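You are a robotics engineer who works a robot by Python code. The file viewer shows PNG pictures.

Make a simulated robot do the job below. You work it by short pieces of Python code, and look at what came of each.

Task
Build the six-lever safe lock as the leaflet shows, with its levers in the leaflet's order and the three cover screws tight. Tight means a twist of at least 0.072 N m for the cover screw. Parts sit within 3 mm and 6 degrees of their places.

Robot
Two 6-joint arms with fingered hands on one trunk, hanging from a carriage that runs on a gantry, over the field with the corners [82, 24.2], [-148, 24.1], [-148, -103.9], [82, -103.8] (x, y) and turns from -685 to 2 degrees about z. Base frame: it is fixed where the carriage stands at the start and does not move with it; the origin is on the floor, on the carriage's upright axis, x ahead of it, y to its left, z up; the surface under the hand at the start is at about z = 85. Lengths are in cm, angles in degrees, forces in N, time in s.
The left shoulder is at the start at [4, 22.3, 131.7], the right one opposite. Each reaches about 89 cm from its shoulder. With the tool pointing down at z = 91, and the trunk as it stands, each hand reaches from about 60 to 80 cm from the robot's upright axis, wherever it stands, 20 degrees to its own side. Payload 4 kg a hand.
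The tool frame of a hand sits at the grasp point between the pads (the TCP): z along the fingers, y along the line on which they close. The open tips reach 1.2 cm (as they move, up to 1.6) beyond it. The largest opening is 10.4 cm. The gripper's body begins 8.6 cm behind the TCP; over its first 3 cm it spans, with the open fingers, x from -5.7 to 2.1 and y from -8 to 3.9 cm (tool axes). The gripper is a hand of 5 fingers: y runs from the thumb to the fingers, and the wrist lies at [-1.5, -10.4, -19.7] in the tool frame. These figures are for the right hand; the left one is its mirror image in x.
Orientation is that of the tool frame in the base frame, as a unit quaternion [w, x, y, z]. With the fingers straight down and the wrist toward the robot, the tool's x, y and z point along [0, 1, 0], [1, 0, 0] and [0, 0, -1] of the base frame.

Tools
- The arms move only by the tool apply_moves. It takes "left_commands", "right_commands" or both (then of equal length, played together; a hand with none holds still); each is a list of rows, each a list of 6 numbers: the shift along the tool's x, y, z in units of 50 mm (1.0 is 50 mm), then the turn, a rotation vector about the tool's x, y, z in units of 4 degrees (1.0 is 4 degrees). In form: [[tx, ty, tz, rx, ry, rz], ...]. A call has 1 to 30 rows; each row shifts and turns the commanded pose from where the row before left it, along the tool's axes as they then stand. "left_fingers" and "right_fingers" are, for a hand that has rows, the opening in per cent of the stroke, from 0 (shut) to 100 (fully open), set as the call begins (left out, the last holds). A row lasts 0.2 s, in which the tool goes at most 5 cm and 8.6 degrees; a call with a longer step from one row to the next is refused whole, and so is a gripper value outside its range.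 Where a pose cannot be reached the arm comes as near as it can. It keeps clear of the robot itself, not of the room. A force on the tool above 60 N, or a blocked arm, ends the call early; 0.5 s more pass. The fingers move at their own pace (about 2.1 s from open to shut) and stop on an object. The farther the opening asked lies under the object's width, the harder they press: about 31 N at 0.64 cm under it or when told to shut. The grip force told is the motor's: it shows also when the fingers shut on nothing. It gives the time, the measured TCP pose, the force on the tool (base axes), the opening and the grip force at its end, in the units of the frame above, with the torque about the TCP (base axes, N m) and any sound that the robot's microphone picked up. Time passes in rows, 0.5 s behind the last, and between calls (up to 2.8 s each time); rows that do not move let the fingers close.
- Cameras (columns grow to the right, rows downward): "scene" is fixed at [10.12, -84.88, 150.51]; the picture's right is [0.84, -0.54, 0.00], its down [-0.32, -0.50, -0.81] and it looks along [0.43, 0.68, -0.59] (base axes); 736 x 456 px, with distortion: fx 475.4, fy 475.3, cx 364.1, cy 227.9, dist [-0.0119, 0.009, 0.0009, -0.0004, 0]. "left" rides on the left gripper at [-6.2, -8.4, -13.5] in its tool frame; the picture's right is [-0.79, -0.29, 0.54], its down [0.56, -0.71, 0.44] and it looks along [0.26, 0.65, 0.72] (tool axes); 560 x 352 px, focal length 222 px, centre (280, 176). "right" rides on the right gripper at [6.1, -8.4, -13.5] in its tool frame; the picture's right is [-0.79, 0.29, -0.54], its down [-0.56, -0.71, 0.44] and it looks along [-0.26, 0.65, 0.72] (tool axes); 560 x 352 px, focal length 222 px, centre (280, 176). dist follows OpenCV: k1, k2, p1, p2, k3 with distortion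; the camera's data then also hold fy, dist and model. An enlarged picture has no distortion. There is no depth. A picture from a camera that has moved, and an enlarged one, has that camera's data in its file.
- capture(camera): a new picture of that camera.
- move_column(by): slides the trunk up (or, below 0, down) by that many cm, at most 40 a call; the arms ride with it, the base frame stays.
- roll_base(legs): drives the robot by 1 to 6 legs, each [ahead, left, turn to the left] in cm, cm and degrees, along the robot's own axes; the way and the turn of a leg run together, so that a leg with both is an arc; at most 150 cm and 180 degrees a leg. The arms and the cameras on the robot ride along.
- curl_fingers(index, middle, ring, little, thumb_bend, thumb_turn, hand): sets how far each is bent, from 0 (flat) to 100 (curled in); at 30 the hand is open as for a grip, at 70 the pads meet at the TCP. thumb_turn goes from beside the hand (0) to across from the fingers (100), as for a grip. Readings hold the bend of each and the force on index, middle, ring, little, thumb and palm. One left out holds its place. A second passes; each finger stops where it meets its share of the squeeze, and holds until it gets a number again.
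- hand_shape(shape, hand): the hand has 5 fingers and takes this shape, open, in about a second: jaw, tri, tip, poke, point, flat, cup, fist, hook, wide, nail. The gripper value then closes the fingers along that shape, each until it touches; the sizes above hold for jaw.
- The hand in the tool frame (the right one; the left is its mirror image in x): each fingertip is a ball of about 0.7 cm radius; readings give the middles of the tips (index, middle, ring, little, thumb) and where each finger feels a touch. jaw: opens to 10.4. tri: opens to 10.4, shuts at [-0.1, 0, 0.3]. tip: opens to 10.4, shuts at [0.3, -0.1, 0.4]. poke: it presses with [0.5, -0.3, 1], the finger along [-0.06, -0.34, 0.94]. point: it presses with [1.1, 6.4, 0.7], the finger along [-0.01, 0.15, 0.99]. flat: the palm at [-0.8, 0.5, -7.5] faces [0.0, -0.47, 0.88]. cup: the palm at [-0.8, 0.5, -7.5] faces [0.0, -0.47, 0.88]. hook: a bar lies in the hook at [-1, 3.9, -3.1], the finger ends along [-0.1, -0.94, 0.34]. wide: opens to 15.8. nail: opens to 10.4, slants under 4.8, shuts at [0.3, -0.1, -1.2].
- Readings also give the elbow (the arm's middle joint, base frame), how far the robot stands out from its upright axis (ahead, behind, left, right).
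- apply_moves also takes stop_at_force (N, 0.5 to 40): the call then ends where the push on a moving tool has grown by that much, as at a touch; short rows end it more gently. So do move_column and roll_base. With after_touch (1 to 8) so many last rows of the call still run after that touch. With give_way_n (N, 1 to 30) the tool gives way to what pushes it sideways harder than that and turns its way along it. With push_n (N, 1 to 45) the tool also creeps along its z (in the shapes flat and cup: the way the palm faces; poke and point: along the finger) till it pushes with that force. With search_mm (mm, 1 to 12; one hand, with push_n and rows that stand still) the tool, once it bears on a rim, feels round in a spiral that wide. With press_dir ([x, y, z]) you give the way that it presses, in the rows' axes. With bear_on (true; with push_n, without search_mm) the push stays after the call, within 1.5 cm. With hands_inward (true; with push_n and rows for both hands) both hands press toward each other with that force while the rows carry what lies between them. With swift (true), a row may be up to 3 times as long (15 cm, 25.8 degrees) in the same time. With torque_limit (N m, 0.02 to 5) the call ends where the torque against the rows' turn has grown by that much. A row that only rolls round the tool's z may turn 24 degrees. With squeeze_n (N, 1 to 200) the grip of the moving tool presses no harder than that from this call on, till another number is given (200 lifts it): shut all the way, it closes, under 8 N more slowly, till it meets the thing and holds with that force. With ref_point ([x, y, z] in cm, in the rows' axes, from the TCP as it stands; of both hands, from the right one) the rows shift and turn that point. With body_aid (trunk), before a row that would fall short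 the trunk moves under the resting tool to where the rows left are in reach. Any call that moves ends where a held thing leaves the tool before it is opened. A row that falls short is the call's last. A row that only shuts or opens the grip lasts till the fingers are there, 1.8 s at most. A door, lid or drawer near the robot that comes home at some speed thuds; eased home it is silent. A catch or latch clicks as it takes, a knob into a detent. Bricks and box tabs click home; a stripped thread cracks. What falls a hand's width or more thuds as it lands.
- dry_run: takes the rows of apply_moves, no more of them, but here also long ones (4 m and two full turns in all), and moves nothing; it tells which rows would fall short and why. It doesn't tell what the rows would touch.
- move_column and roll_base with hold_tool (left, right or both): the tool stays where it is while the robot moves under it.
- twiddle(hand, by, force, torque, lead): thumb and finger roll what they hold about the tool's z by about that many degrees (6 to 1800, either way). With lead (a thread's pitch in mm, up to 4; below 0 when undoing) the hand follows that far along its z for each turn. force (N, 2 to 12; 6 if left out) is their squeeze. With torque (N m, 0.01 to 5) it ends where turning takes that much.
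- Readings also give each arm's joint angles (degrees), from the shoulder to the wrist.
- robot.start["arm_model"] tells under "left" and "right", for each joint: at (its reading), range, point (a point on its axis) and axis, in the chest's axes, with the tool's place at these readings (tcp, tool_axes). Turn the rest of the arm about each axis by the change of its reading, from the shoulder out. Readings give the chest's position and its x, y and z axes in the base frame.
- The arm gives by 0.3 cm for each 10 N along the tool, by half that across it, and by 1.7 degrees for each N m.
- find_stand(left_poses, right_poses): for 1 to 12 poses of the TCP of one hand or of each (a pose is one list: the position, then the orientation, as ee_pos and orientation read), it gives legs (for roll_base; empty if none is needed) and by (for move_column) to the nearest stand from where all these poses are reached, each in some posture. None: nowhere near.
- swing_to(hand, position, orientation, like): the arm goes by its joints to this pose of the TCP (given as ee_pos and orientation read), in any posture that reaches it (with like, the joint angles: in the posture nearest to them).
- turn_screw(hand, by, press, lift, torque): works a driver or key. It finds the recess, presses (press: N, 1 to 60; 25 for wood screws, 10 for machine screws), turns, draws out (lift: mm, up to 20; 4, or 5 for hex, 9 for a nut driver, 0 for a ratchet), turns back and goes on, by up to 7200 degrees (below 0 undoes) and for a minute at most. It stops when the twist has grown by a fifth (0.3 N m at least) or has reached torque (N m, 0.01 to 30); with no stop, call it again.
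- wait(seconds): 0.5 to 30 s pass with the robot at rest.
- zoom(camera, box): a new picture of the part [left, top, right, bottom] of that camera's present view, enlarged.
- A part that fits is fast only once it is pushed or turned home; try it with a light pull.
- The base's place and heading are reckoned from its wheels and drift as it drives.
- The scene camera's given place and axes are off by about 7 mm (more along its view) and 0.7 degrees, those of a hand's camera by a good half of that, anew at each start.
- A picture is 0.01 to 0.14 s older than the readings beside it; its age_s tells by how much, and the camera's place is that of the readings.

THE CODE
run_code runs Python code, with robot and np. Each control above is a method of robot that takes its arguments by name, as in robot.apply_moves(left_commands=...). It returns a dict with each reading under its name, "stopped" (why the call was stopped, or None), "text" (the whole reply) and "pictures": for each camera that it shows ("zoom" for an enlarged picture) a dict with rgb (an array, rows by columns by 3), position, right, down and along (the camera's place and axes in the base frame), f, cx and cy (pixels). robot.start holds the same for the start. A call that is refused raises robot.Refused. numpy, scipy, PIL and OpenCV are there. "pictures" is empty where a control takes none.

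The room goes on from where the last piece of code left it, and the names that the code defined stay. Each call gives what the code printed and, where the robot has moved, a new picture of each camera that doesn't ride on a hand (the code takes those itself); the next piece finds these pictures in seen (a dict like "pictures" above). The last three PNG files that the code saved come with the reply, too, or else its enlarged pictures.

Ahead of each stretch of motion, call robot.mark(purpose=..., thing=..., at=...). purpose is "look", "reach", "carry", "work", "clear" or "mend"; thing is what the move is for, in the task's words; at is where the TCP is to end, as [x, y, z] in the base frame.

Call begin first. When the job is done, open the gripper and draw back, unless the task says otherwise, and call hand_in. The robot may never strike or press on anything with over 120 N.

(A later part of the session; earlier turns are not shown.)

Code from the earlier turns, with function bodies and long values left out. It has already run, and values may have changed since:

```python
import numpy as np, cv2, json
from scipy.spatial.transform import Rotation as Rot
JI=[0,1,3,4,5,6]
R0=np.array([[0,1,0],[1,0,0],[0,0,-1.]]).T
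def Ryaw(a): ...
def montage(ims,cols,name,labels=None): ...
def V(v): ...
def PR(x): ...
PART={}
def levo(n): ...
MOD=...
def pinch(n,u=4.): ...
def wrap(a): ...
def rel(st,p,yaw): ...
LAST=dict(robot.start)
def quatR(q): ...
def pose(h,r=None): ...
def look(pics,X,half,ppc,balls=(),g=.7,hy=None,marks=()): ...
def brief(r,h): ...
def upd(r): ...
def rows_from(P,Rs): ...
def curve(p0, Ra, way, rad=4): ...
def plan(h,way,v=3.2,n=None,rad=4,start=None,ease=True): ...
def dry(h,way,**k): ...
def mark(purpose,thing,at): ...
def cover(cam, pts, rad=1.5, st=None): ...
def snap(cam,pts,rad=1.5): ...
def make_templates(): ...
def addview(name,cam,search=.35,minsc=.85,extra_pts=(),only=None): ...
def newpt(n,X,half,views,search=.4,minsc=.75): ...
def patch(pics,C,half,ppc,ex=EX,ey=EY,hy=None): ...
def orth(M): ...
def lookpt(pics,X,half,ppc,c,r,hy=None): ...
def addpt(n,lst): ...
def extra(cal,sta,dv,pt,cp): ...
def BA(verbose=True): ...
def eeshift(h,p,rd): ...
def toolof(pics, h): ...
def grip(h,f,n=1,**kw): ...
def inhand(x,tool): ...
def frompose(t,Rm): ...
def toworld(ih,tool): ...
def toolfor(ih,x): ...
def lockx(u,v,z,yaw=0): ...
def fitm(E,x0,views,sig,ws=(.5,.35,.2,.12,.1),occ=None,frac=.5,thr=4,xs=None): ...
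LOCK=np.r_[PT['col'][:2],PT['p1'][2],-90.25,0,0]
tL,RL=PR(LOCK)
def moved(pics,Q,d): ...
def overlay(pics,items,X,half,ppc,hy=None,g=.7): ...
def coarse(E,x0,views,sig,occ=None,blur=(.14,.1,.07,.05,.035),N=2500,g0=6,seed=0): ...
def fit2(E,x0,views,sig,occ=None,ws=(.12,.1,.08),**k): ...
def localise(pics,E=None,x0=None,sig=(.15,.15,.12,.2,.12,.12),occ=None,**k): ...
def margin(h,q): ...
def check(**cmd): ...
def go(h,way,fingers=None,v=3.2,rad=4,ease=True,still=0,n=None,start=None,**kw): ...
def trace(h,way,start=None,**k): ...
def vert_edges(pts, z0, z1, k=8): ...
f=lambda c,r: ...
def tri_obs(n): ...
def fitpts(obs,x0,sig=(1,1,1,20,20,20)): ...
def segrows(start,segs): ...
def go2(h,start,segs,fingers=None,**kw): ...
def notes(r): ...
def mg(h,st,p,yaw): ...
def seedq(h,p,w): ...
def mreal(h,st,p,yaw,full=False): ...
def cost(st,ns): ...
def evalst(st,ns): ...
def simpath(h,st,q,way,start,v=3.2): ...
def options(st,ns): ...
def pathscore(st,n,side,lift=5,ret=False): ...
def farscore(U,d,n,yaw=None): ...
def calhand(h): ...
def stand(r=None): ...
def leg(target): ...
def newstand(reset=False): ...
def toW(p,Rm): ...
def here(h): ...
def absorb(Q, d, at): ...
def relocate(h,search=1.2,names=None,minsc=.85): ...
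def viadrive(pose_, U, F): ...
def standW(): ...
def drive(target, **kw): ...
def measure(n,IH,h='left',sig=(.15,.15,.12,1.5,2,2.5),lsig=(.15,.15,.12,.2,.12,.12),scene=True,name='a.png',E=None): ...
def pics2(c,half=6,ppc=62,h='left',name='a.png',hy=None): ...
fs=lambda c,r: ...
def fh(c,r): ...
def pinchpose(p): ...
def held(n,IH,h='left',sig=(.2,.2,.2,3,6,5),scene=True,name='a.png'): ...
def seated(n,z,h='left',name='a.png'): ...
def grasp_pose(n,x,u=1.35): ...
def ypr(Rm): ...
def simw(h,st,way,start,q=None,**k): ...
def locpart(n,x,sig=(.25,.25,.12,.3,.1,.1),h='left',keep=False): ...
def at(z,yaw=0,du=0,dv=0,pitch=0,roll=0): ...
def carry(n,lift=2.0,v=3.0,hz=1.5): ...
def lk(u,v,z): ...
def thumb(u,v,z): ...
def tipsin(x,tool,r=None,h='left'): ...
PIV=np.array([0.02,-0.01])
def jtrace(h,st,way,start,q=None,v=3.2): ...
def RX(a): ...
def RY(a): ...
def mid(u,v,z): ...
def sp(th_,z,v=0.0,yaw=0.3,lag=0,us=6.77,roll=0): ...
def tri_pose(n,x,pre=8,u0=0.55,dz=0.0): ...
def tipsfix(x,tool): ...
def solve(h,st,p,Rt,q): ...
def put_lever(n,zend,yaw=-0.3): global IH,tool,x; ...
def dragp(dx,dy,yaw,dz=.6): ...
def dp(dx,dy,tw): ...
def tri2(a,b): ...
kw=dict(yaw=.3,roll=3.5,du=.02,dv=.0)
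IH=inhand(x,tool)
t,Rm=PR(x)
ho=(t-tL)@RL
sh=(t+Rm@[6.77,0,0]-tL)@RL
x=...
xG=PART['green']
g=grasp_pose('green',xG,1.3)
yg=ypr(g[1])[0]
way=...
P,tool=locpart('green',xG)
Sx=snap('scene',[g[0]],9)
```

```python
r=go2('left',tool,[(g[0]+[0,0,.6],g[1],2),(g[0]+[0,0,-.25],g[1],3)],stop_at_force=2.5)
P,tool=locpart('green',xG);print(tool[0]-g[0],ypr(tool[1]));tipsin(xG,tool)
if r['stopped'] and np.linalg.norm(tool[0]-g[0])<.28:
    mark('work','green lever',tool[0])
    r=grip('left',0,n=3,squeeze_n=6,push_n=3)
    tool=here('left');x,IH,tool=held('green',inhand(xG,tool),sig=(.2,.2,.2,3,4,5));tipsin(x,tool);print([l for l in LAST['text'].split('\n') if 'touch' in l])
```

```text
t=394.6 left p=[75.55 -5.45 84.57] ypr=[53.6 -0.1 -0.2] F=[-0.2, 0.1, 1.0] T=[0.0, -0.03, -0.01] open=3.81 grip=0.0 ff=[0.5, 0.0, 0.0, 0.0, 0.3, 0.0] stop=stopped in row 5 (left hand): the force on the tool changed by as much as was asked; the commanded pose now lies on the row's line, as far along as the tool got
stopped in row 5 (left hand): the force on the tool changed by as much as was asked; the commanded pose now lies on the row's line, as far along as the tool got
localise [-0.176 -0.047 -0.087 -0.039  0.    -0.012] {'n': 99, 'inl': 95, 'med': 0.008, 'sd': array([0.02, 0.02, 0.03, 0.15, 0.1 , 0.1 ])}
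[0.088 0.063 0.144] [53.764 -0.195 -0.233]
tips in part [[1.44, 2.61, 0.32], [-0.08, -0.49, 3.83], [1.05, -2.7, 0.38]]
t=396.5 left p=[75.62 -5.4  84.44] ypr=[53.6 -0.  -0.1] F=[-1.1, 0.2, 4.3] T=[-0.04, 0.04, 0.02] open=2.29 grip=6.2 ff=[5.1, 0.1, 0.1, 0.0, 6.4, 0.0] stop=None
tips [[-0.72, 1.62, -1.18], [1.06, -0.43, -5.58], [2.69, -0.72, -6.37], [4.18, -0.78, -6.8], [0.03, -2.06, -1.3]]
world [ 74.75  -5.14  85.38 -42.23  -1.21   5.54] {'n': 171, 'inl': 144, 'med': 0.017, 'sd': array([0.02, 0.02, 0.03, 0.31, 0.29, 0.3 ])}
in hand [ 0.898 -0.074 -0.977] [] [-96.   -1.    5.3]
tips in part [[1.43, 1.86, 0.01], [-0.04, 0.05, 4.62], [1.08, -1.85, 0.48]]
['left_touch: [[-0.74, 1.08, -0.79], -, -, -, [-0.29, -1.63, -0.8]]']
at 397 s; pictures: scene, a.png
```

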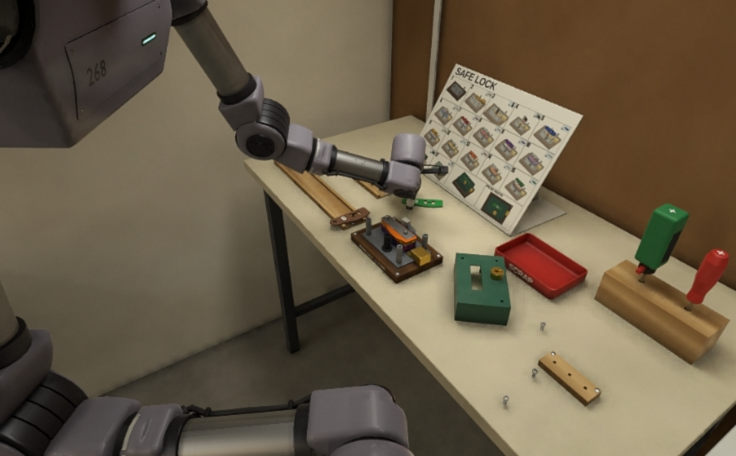

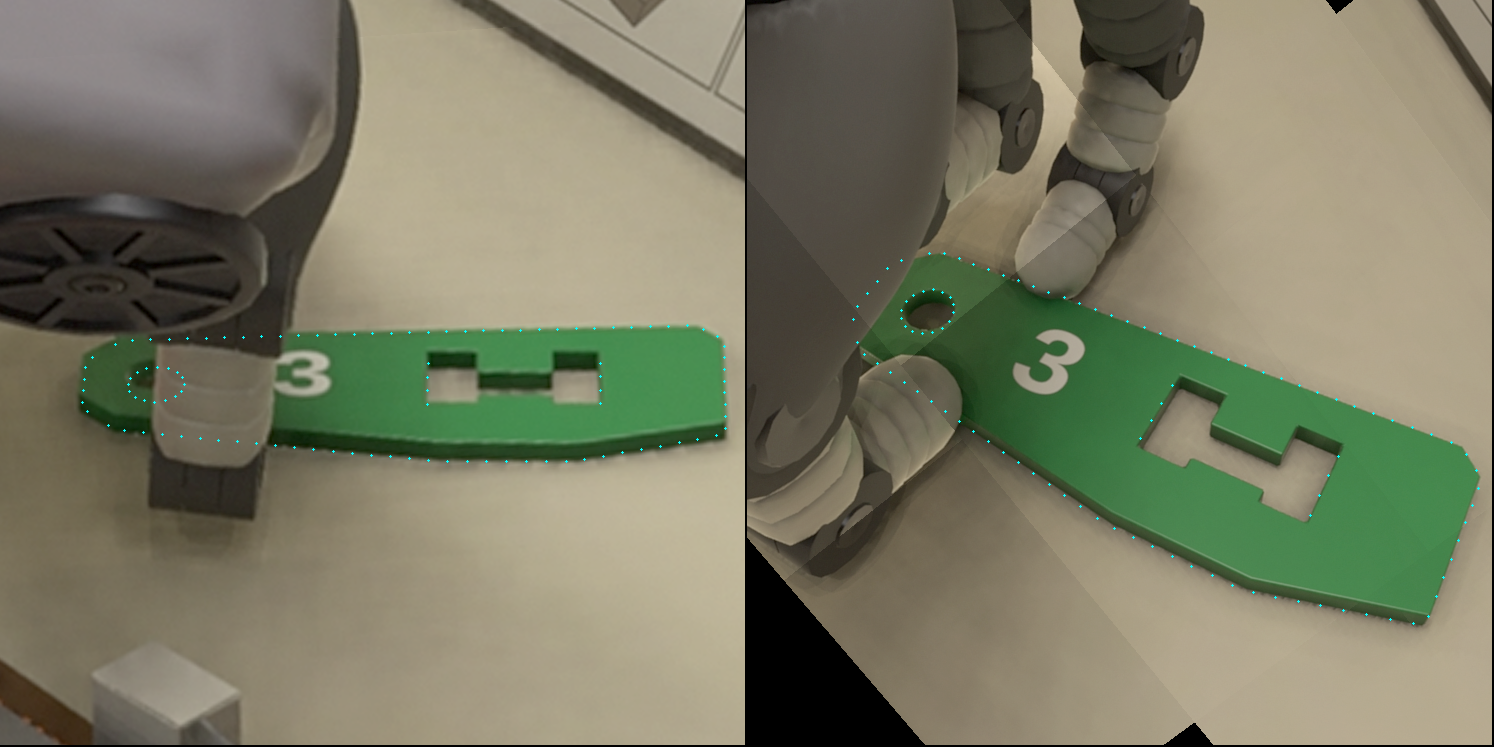

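```python
tool=here('left');x=np.array([74.85,-5.03,85.39,-42,0,0]);IH=inhand(x,tool)
xa=x.copy();xa[2]+=.9;xa[4]=-4;xb=x.copy();xb[2]+=2.6;xb[4]=-7
A_=toolfor(IH,xa);B_=toolfor(IH,xb)
mark('carry','green lever',B_[0])
r=go2('left',tool,[A_+(3,),B_+(3,)],squeeze_n=8.5)
tool=here('left');x0=toworld(IH,tool);x0[4]+=6
x,IH,tool=held('green',inhand(x0,tool),sig=(.2,.2,.25,3,7,4));tipsin(x,tool);print([l for l in LAST['text'].split('\n') if 'touch' in l])
```

```text
t=398.1 left p=[75.64 -5.44 87.17] ypr=[53.8  0.7 -7. ] F=[0.5, 0.2, -1.0] T=[-0.03, 0.0, 0.02] open=1.97 grip=8.4 ff=[7.5, 0.0, 0.0, 0.0, 7.6, 0.0] stop=None
world [ 74.82  -4.98  87.77 -43.18  -2.6    5.52] {'n': 182, 'inl': 147, 'med': 0.016, 'sd': array([0.02, 0.02, 0.02, 0.29, 0.26, 0.27])}
in hand [ 0.852 -0.061 -0.743] [] [-97.    4.5   5.4]
tips in part [[1.32, 1.76, 0.38], [-0.58, 0.32, 5.13], [1.01, -1.82, 0.82]]
['left_touch: [[-0.81, 1.13, -0.54], -, -, -, [-0.31, -1.73, -0.52]]']
at 398 s; pictures: scene, a.png
```

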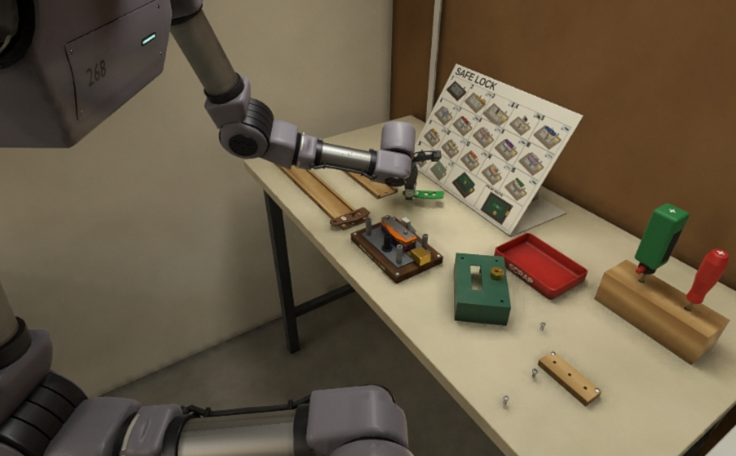

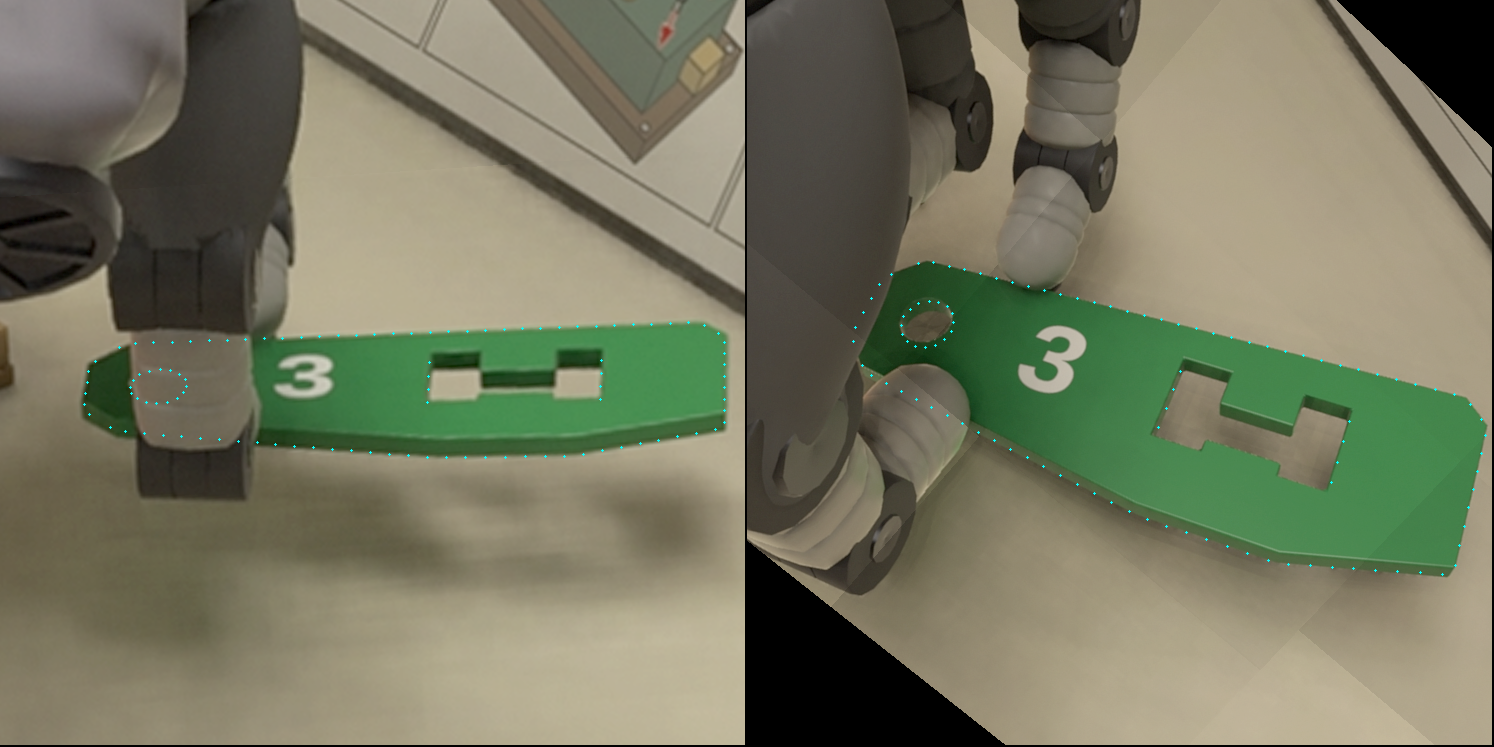

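```python
E=MOD['green'].copy();print(E.shape)
outer=(E[:,4]<-.5)&(E[:,1]<-1.0);E2=E[outer].copy();E2[:,2]=-.39
MOD['green0']=MOD['green'];MOD['green']=np.r_[E,E2]
x0=x.copy();x0[5]=0;x0[2]+=.15
x,IH,tool=held('green',inhand(x0,tool),sig=(.15,.15,.15,3,3,2));tipsin(x,tool)
if abs(x[5])<3.5:
    mark('carry','green lever',at(4.2)[0])
    r=carry('green',hz=1.3)
    x,tool,P,Sx=measure('green',IH,sig=(.25,.25,.25,2,5,3),name='b.png');IH=inhand(x,tool);print(IH[0],Rot.from_matrix(R0@IH[1]).as_euler('ZYX',degrees=True).round(1))
```

```text
(105, 6)
world [ 74.82  -4.97  87.89 -43.22  -3.04  -1.5 ] {'n': 241, 'inl': 207, 'med': 0.016, 'sd': array([0.01, 0.02, 0.02, 0.22, 0.18, 0.19])}
in hand [ 0.847 -0.049 -0.86 ] [] [-97.    4.1  -1.6]
tips in part [[1.33, 1.7, 0.46], [-0.53, -0.32, 5.02], [1.02, -1.91, 0.46]]
path (array([-17.,   6., 107., -20., -61.,  52.]), np.float64(16.2), 61, 8)
t=400.6 left p=[ 61.64 -15.73  92.41] ypr=[ 6.9 -1.  -3.9] F=[-0.8, 0.5, -0.3] T=[0.0, -0.02, 0.0] open=1.97 grip=8.5 ff=[7.5, 0.1, 0.0, 0.1, 7.5, 0.1] stop=None

localise [-0.027 -0.116 -0.126 -0.051  0.019  0.037] {'n': 229, 'inl': 191, 'med': 0.014, 'sd': array([0.01, 0.01, 0.02, 0.07, 0.1 , 0.1 ])}
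hole [-0.09 -0.05  5.79] stump hole [6.68 0.02 5.6 ] ypr [0.6 1.6 0.2] {'n': 257, 'inl': 236, 'med': 0.008, 'sd': array([0.02, 0.01, 0.02, 0.15, 0.14, 0.28])}
[ 0.838 -0.025 -0.821] [-96.7   5.5  -1.3]
at 401 s; pictures: scene, a.png, b.png
```

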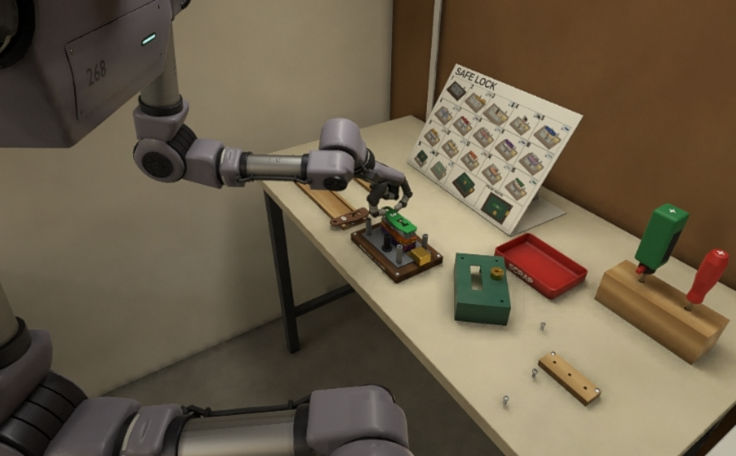

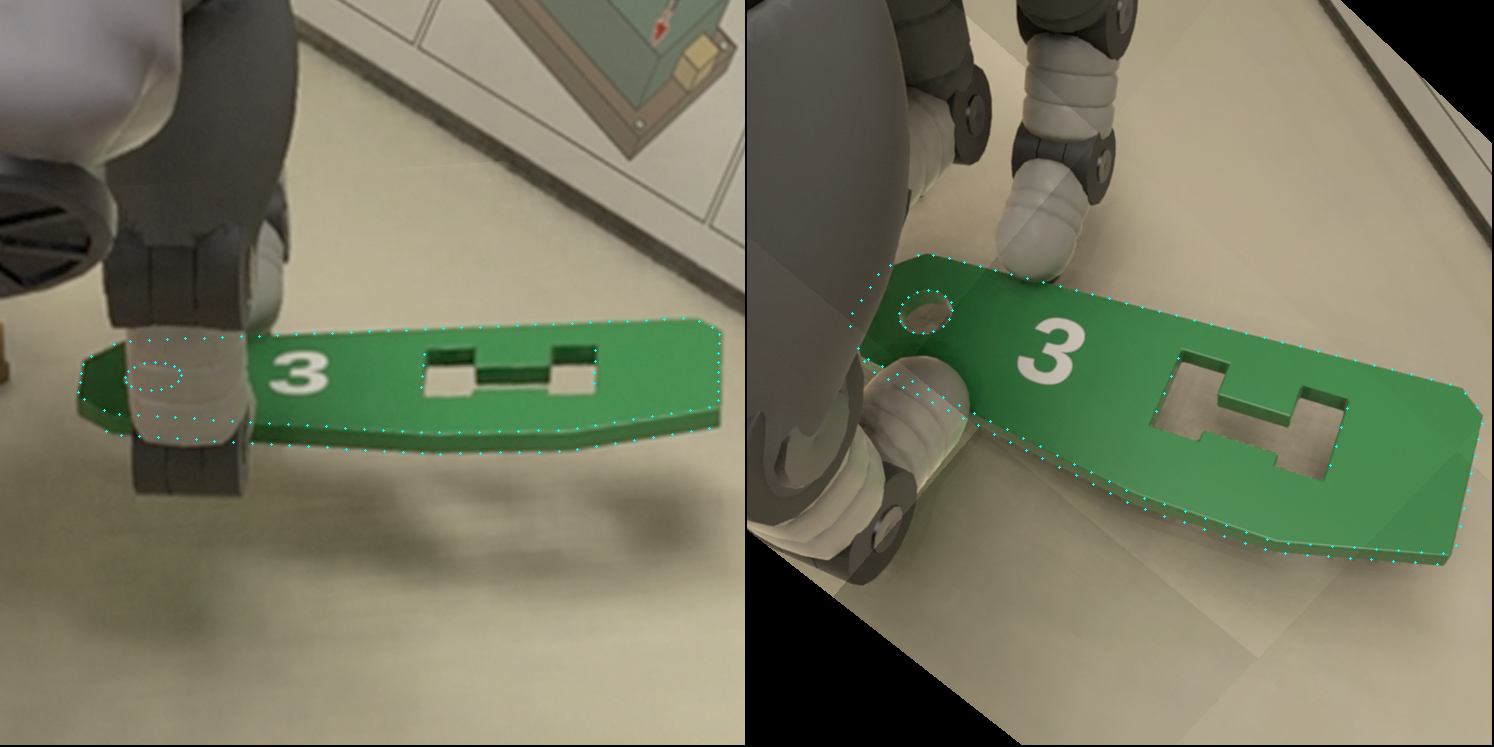

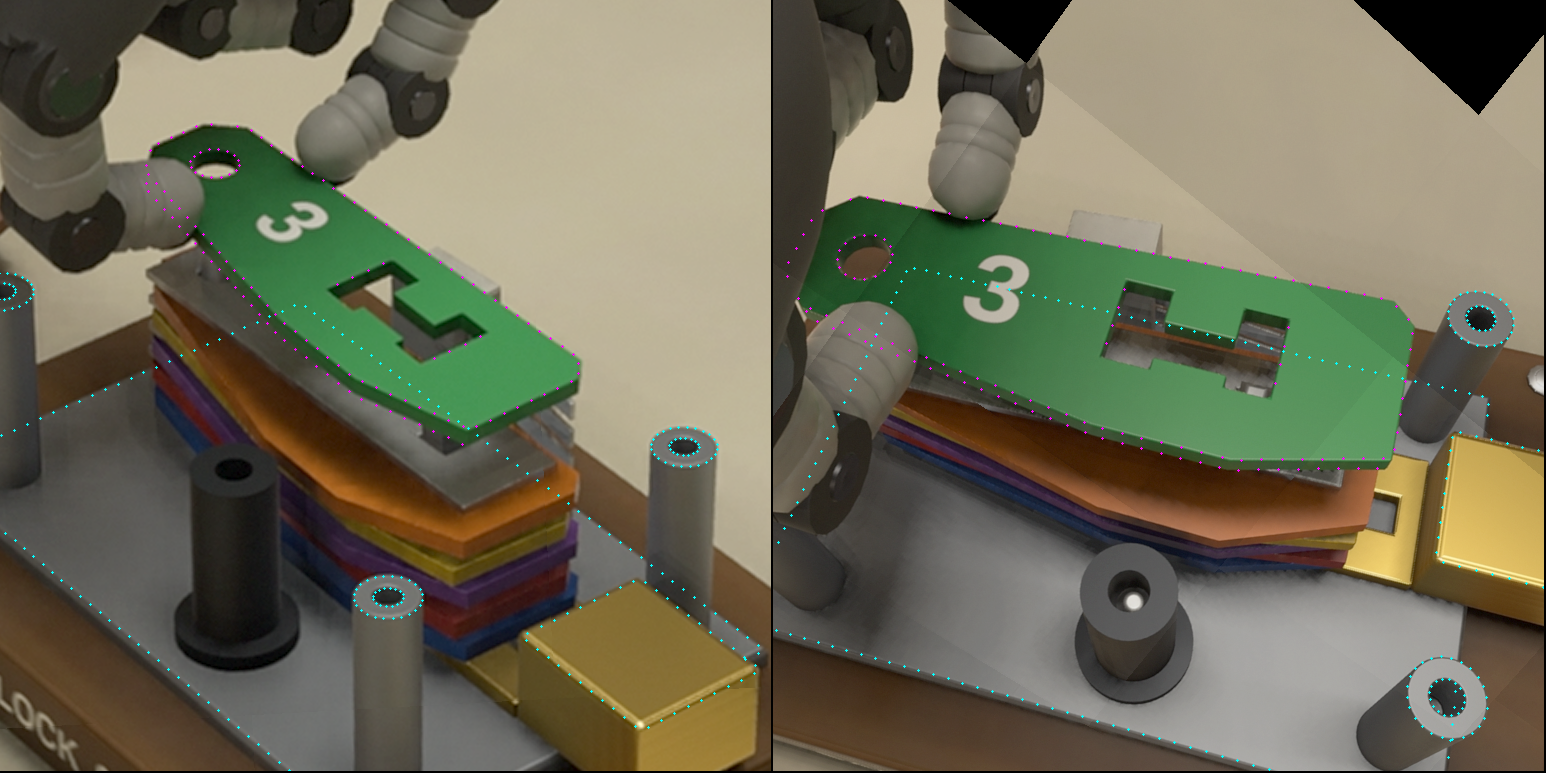

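```python
kw=dict(yaw=-.3,pitch=4,du=-0.01)
r=go2('left',tool,[at(5.3,**kw)+(2,),at(4.66,**kw)+(2,)],stop_at_force=2.5)
x,tool,P,Sx=measure('green',IH,sig=(.2,.2,.2,2,4,3),name='b.png');IH=inhand(x,tool);print(IH[0],Rot.from_matrix(R0@IH[1]).as_euler('ZYX',degrees=True).round(1))
t,Rm=PR(x);sh=(t+Rm@[6.77,0,0]-tL)@RL;ho=(t-tL)@RL
if sh[2]<4.33 and not r['stopped']:
    r=go2('left',tool,[at(4.3,du=.02,yaw=-.3,pitch=2.3)+(2,),at(3.98,du=.02,yaw=-.3,pitch=.5)+(2,)],stop_at_force=3)
    x,tool,P,Sx=measure('green',IH,sig=(.2,.2,.3,2,5,3))
```

```text
t=401.8 left p=[ 61.76 -15.95  91.25] ypr=[ 5.6 -1.  -1.8] F=[-0.1, 0.0, 0.2] T=[0.02, -0.02, 0.01] open=1.97 grip=8.8 ff=[7.5, 0.1, 0.0, 0.0, 7.4, 0.1] stop=None
localise [ 0.023  0.023 -0.126 -0.152  0.037  0.021] {'n': 230, 'inl': 197, 'med': 0.013, 'sd': array([0.01, 0.01, 0.02, 0.07, 0.09, 0.1 ])}
hole [ 0.06 -0.01  4.69] stump hole [ 6.82 -0.07  4.23] ypr [-0.5  4.   0.3] {'n': 257, 'inl': 238, 'med': 0.011, 'sd': array([0.02, 0.01, 0.02, 0.16, 0.15, 0.31])}
[ 0.833 -0.031 -0.834] [-96.7   5.7  -1. ]
t=403.0 left p=[ 61.53 -15.83  90.98] ypr=[ 6. -1. -3.] F=[0.0, -0.4, 0.1] T=[0.01, -0.04, 0.06] open=1.97 grip=8.4 ff=[8.0, 0.0, 0.0, 0.0, 8.5, 0.1] stop=stopped in row 3 (left hand): the force on the tool changed by as much as was asked; the commanded pose now lies on the row's line, as far along as the tool got
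stopped in row 3 (left hand): the force on the tool changed by as much as was asked; the commanded pose now lies on the row's line, as far along as the tool got
localise [-0.095 -0.094 -0.052 -0.091 -0.001 -0.003] {'n': 227, 'inl': 200, 'med': 0.011, 'sd': array([0.01, 0.01, 0.02, 0.07, 0.09, 0.1 ])}
hole [0.05 0.03 4.39] stump hole [6.8  0.05 3.92] ypr [0.1 3.9 0.4] {'n': 255, 'inl': 237, 'med': 0.008, 'sd': array([0.02, 0.01, 0.02, 0.16, 0.15, 0.3 ])}
at 403 s; pictures: scene, b.png, a.png
```

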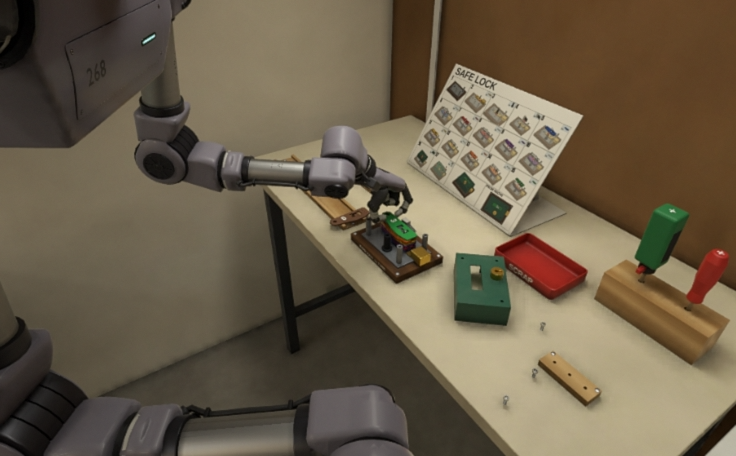

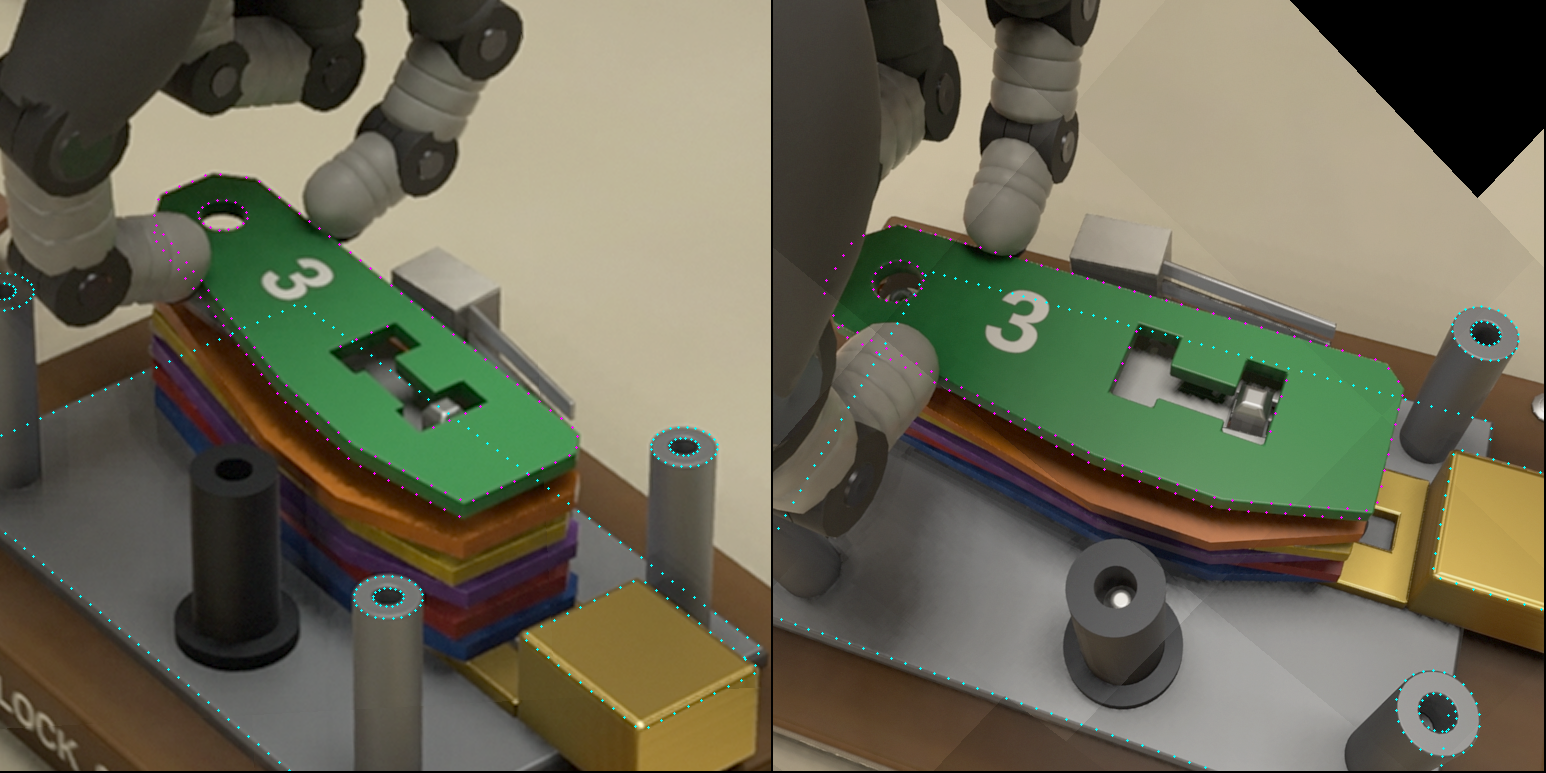

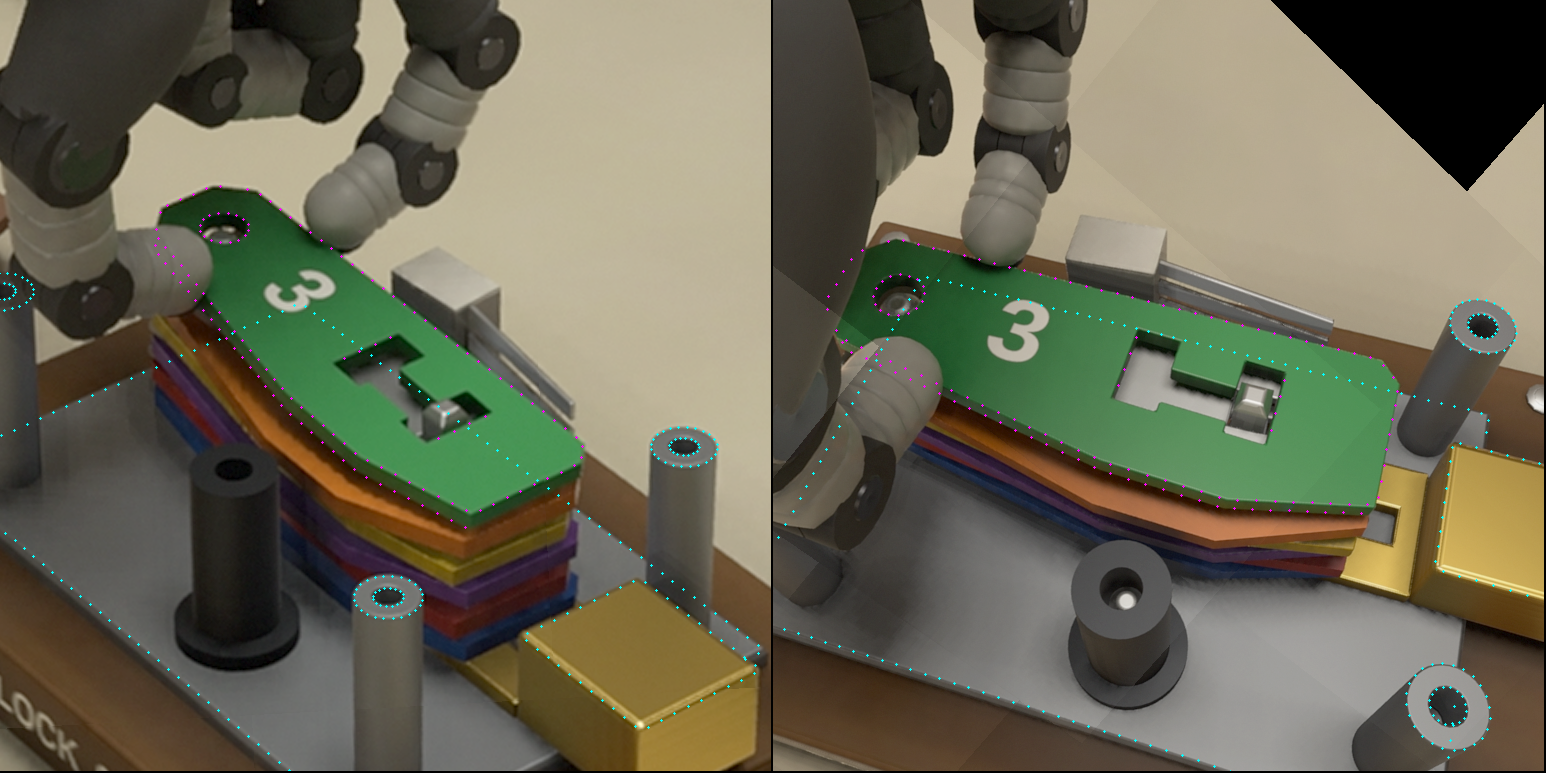

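```python
IH=inhand(x,tool)
r=go2('left',tool,[at(3.98,du=.0,yaw=-.2,pitch=1.0)+(3,)],stop_at_force=4)
x,tool,P,Sx=measure('green',IH,sig=(.2,.2,.3,2,5,3))
```

```text
t=404.1 left p=[ 61.65 -15.83  90.76] ypr=[ 5.9 -0.3 -4.6] F=[0.1, -0.3, -0.4] T=[-0.03, -0.01, 0.04] open=0.47 grip=8.2 ff=[0.0, 0.0, 0.0, 0.0, 0.0, 0.0] stop=stopped in row 3 (left hand): the held thing left the tool; the commanded pose is now the measured one
stopped in row 3 (left hand): the held thing left the tool; the commanded pose is now the measured one
localise [-0.07  -0.012 -0.052 -0.089  0.021  0.052] {'n': 251, 'inl': 208, 'med': 0.014, 'sd': array([0.01, 0.01, 0.02, 0.07, 0.09, 0.09])}
hole [ 0.05 -0.02  3.86] stump hole [ 6.81 -0.36  3.82] ypr [-2.9  0.4 -0.2] {'n': 229, 'inl': 215, 'med': 0.008, 'sd': array([0.02, 0.01, 0.03, 0.17, 0.21, 0.32])}
at 404 s; pictures: scene, a.png
```

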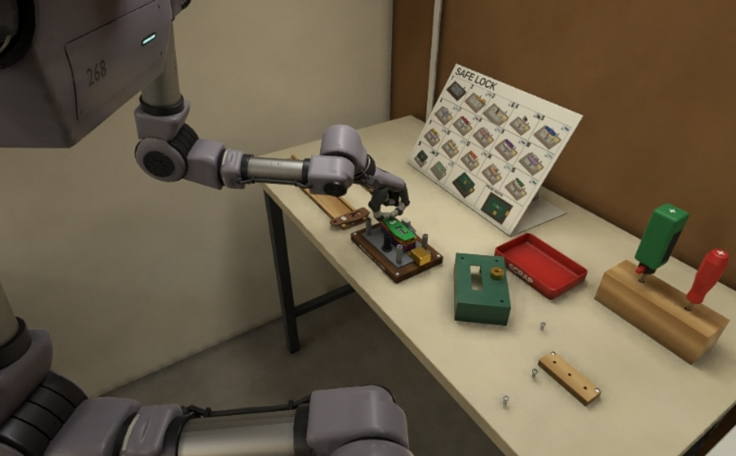

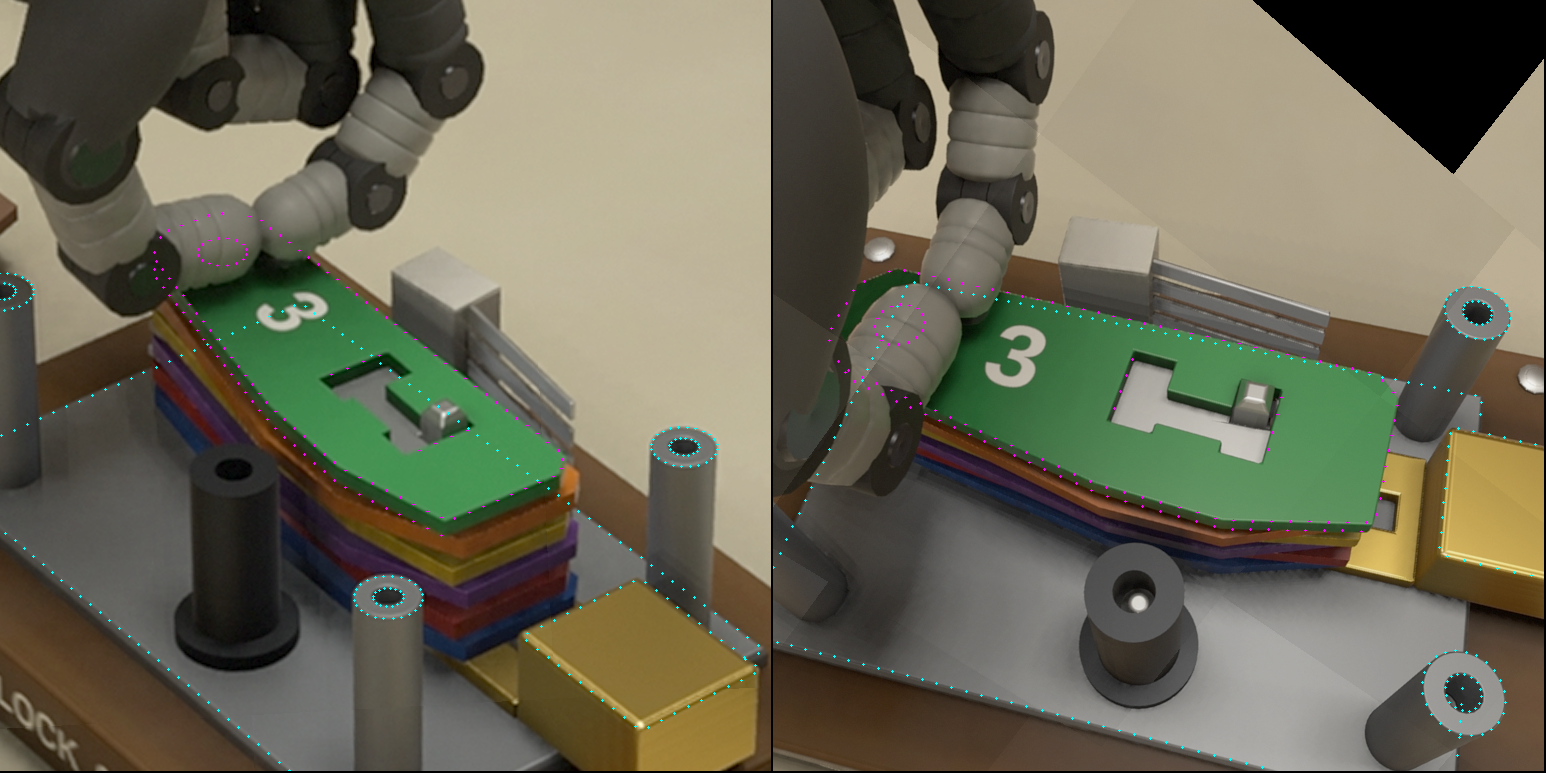

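```python
xg=x.copy();t,Rm=PR(xg)
Eo=MOD['green0'];m=(Eo[:,4]<-.3)&(Eo[:,0]>4)&(Eo[:,1]<-1)
B=((Eo[m,:3]@Rm.T+t)-tL)@RL;print(B.round(2)[:,:2].tolist())
th=np.array([0,-4.5,.25]);q0=np.array(LAST['left_joint angles'])[JI]
for yw in (6,0,-10,-20):
    Rn=Ryaw(yw);p=lk(6.9,-3.3,4.15)-Rn@th
    way=[(tool[0]+[0,-.5,2.6],Ryaw(4),4),(p+[0,0,1.5],Rn,yw),(p,Rn,yw)];print(yw,p,simw('left',standW(),way,tool))
for n,z in(('orange',3.27),('yellow',2.66),('purple',2.09),('red',1.49),('blue',.87)):
    E=MOD[n];m=((E[:,4]<-.3)&(E[:,1]<-1)&(E[:,0]>3))|(E[:,0]>9.0)
    E2=E[m].copy();E3=E2.copy();E3[:,2]=-.39
    xx,info=fit2(np.r_[E2,E3],lockx(PIV[0],PIV[1],z),[P,Sx],(.02,.02,.03,1.5,.1,.1));print(n,round(xx[3]-LOCK[3],1),info['inl'],info['n'])
```

```text
[[8.96, -1.83], [8.66, -1.9], [8.36, -1.97], [8.06, -2.04], [7.75, -2.11], [7.45, -2.18], [7.15, -2.25], [6.85, -2.32], [6.55, -2.35], [6.24, -2.33], [5.92, -2.32], [5.61, -2.3], [5.29, -2.28], [4.98, -2.27], [4.66, -2.25], [4.37, -2.21], [4.06, -2.15]]
6 [ 62.64  -21.493  91.815] (array([ -8.,  -3.,  99., -29., -64.,  46.]), np.float64(7.1), 64, 7)
0 [ 62.664 -21.964  91.815] (array([ -9.,  -2., 100., -25., -62.,  40.]), np.float64(7.9), 62, 7)
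-10 [ 62.596 -22.745  91.815] (array([ -9.,  -1., 102., -18., -59.,  29.]), np.float64(9.3), 59, 9)
-20 [ 62.393 -23.503  91.815] (array([ -9.,   1., 103., -10., -58.,  18.]), np.float64(11.0), 58, 9)
orange -0.4 68 105
yellow 0.0 68 93
purple 2.5 54 85
red 0.9 55 85
blue -0.3 59 85
at 404 s; pictures: none, as the robot has not moved
```

```python
def stackview(v,C,half=2.6,ppc=140,yaws={}):
    it=[]
    for n,z in(('green0',3.86),('orange',3.26),('yellow',2.66),('purple',2.06),('red',1.46),('blue',.86)):
        E=MOD[n];it.append((E[(E[:,0]>7.6)],lockx(PIV[0],PIV[1],z,yaws.get(n,0))))
    return overlay(v,it,C,half,ppc,hy=3)
montage([stackview(Sx,lk(8.8,0,2.2)),stackview(P,lk(8.8,0,2.2))],2,'a.png')
```

```text
at 404 s; pictures: a.png
```

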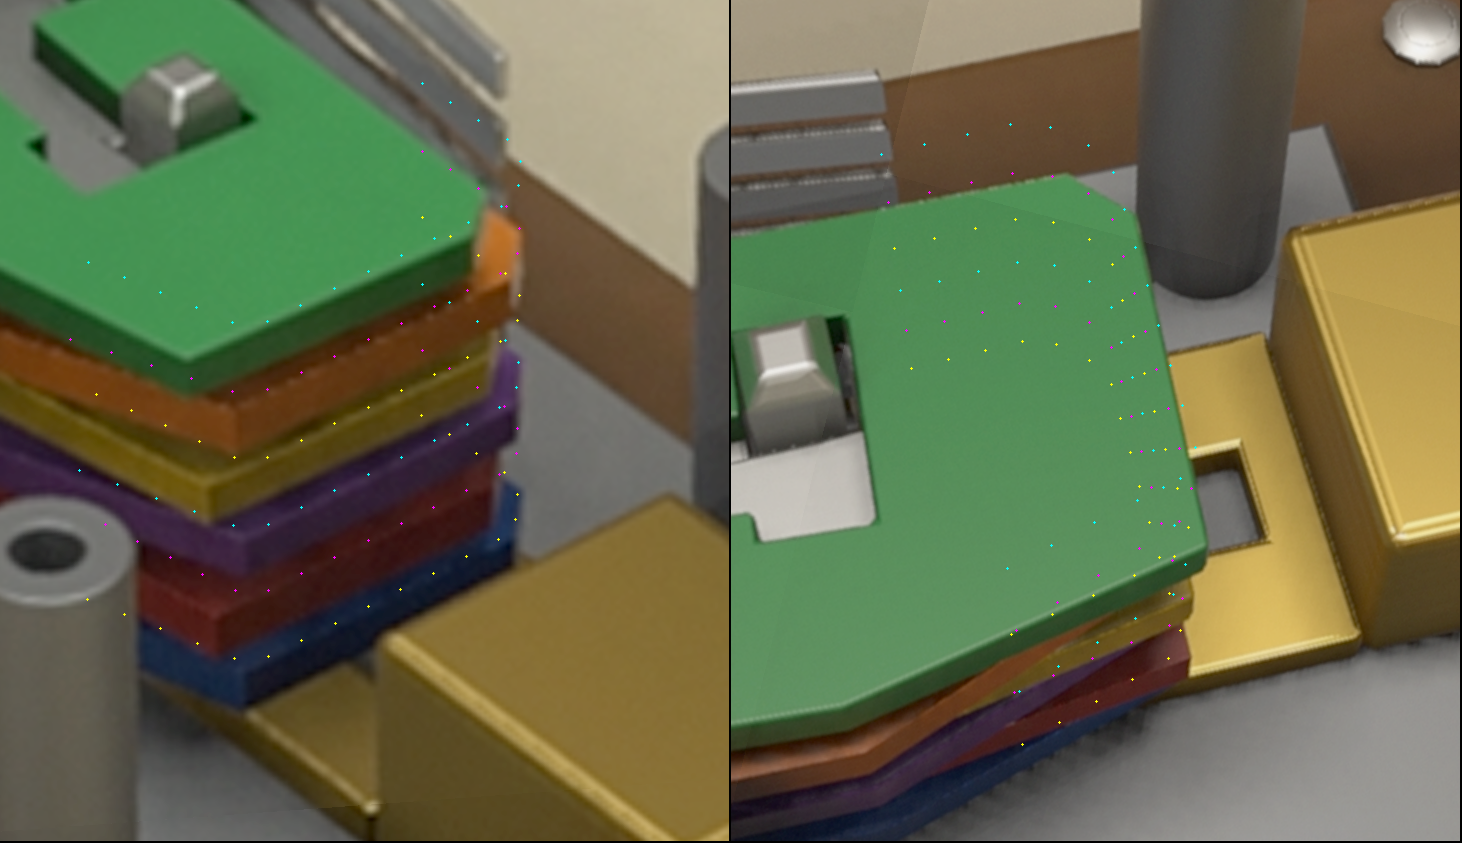

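```python
Rn=Ryaw(-15);p=lk(7.75,-3.25,4.15)-Rn@th
way=[(tool[0]+[0,-.4,2.8],Ryaw(3),3),(p+[0,0,1.7],Rn,-15),(p+[0,0,1.0],Rn,-15)];print(simw('left',standW(),way,tool))
mark('mend','green lever',p)
r=go('left',way,start=tool,fingers=68,v=1.7,rad=1.5,squeeze_n=8)
x,tool=seated('green',3.86);th=np.array(LAST['left_fingertips'][4])
print(th,[((tool[0]+tool[1]@np.array(a)-tL)@RL).round(2) for a in np.array(LAST['left_fingertips'])[[0,4]]])
```

```text
(array([ -8.,  -1., 104., -15., -61.,  23.]), np.float64(8.8), 61, 8)
t=406.5 left p=[ 62.53 -24.05  92.72] ypr=[-15.1   0.2   0.1] F=[0.2, -0.3, 0.1] T=[0.0, 0.03, -0.02] open=7.11 grip=0.1 ff=[0.1, 0.0, 0.0, 0.0, 0.0, 0.1] stop=None

localise [-0.04  -0.016 -0.207 -0.08   0.025  0.05 ] {'n': 183, 'inl': 157, 'med': 0.011, 'sd': array([0.02, 0.01, 0.02, 0.11, 0.09, 0.1 ])}
want z 3.86 hole [ 0.04 -0.03  3.86] stump hole [ 6.8  -0.36  3.81] ypr [-2.8  0.5 -0.3] {'n': 229, 'inl': 204, 'med': 0.011, 'sd': array([0.02, 0.02, 0.02, 0.14, 0.13, 0.37])}
[-0.01 -4.33  0.26] [array([10.86,  4.79,  5.09]), array([ 7.86, -3.18,  5.22])]
at 406 s; pictures: scene, a.png
```

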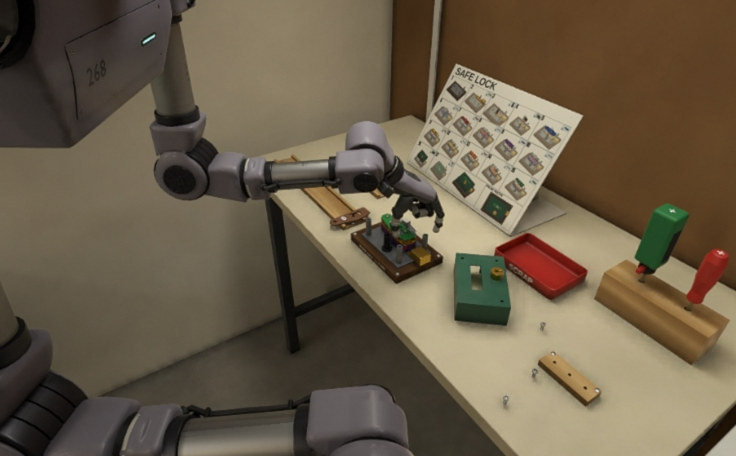

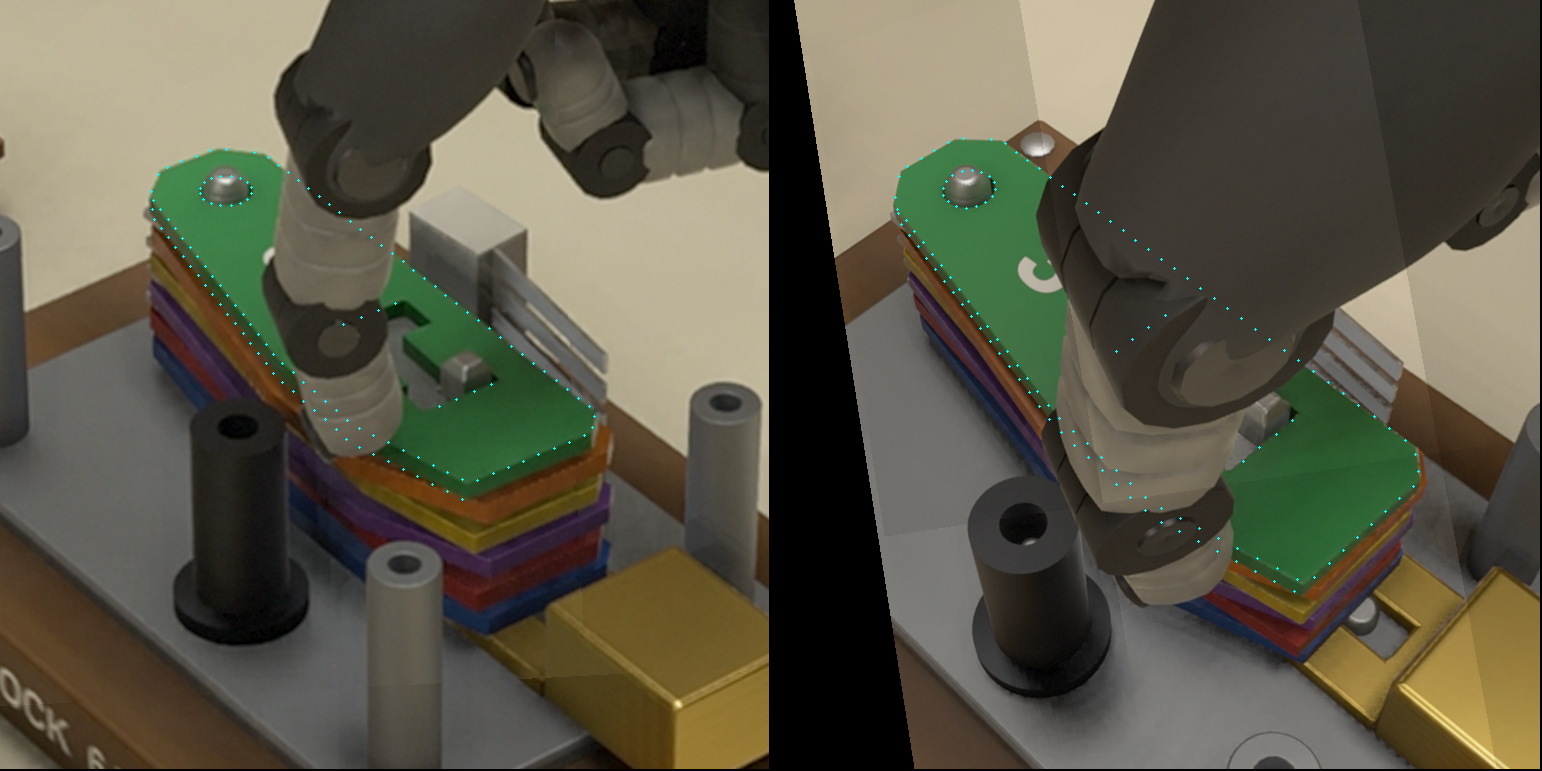

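```python
def thp(u,v,z):return lk(u,v,z)-tool[1]@th,tool[1]
r=go2('left',tool,[thp(7.8,-3.05,4.12)+(2,),thp(7.75,-2.42,4.12)+(3,)],stop_at_force=2.5)
x,tool=seated('green',3.86)
print([((tool[0]+tool[1]@np.array(a)-tL)@RL).round(2) for a in np.array(LAST['left_fingertips'])[[0,4]]])
```

```text
t=407.9 left p=[ 63.32 -23.92  91.7 ] ypr=[-15.1   0.2  -0. ] F=[1.0, 0.7, 0.4] T=[0.02, 0.01, 0.04] open=7.11 grip=0.0 ff=[0.0, 0.0, 0.0, 0.0, 0.0, 0.0] stop=None
localise [ 0.069 -0.039 -0.168 -0.039  0.051  0.024] {'n': 167, 'inl': 145, 'med': 0.013, 'sd': array([0.02, 0.01, 0.03, 0.11, 0.1 , 0.1 ])}
want z 3.86 hole [ 0.   -0.05  3.85] stump hole [6.77 0.12 3.8 ] ypr [ 1.4  0.4 -0.3] {'n': 236, 'inl': 210, 'med': 0.011, 'sd': array([0.02, 0.02, 0.02, 0.14, 0.13, 0.34])}
[array([10.74,  5.64,  3.97]), array([ 7.63, -2.4 ,  4.08])]
at 408 s; pictures: scene, a.png
```

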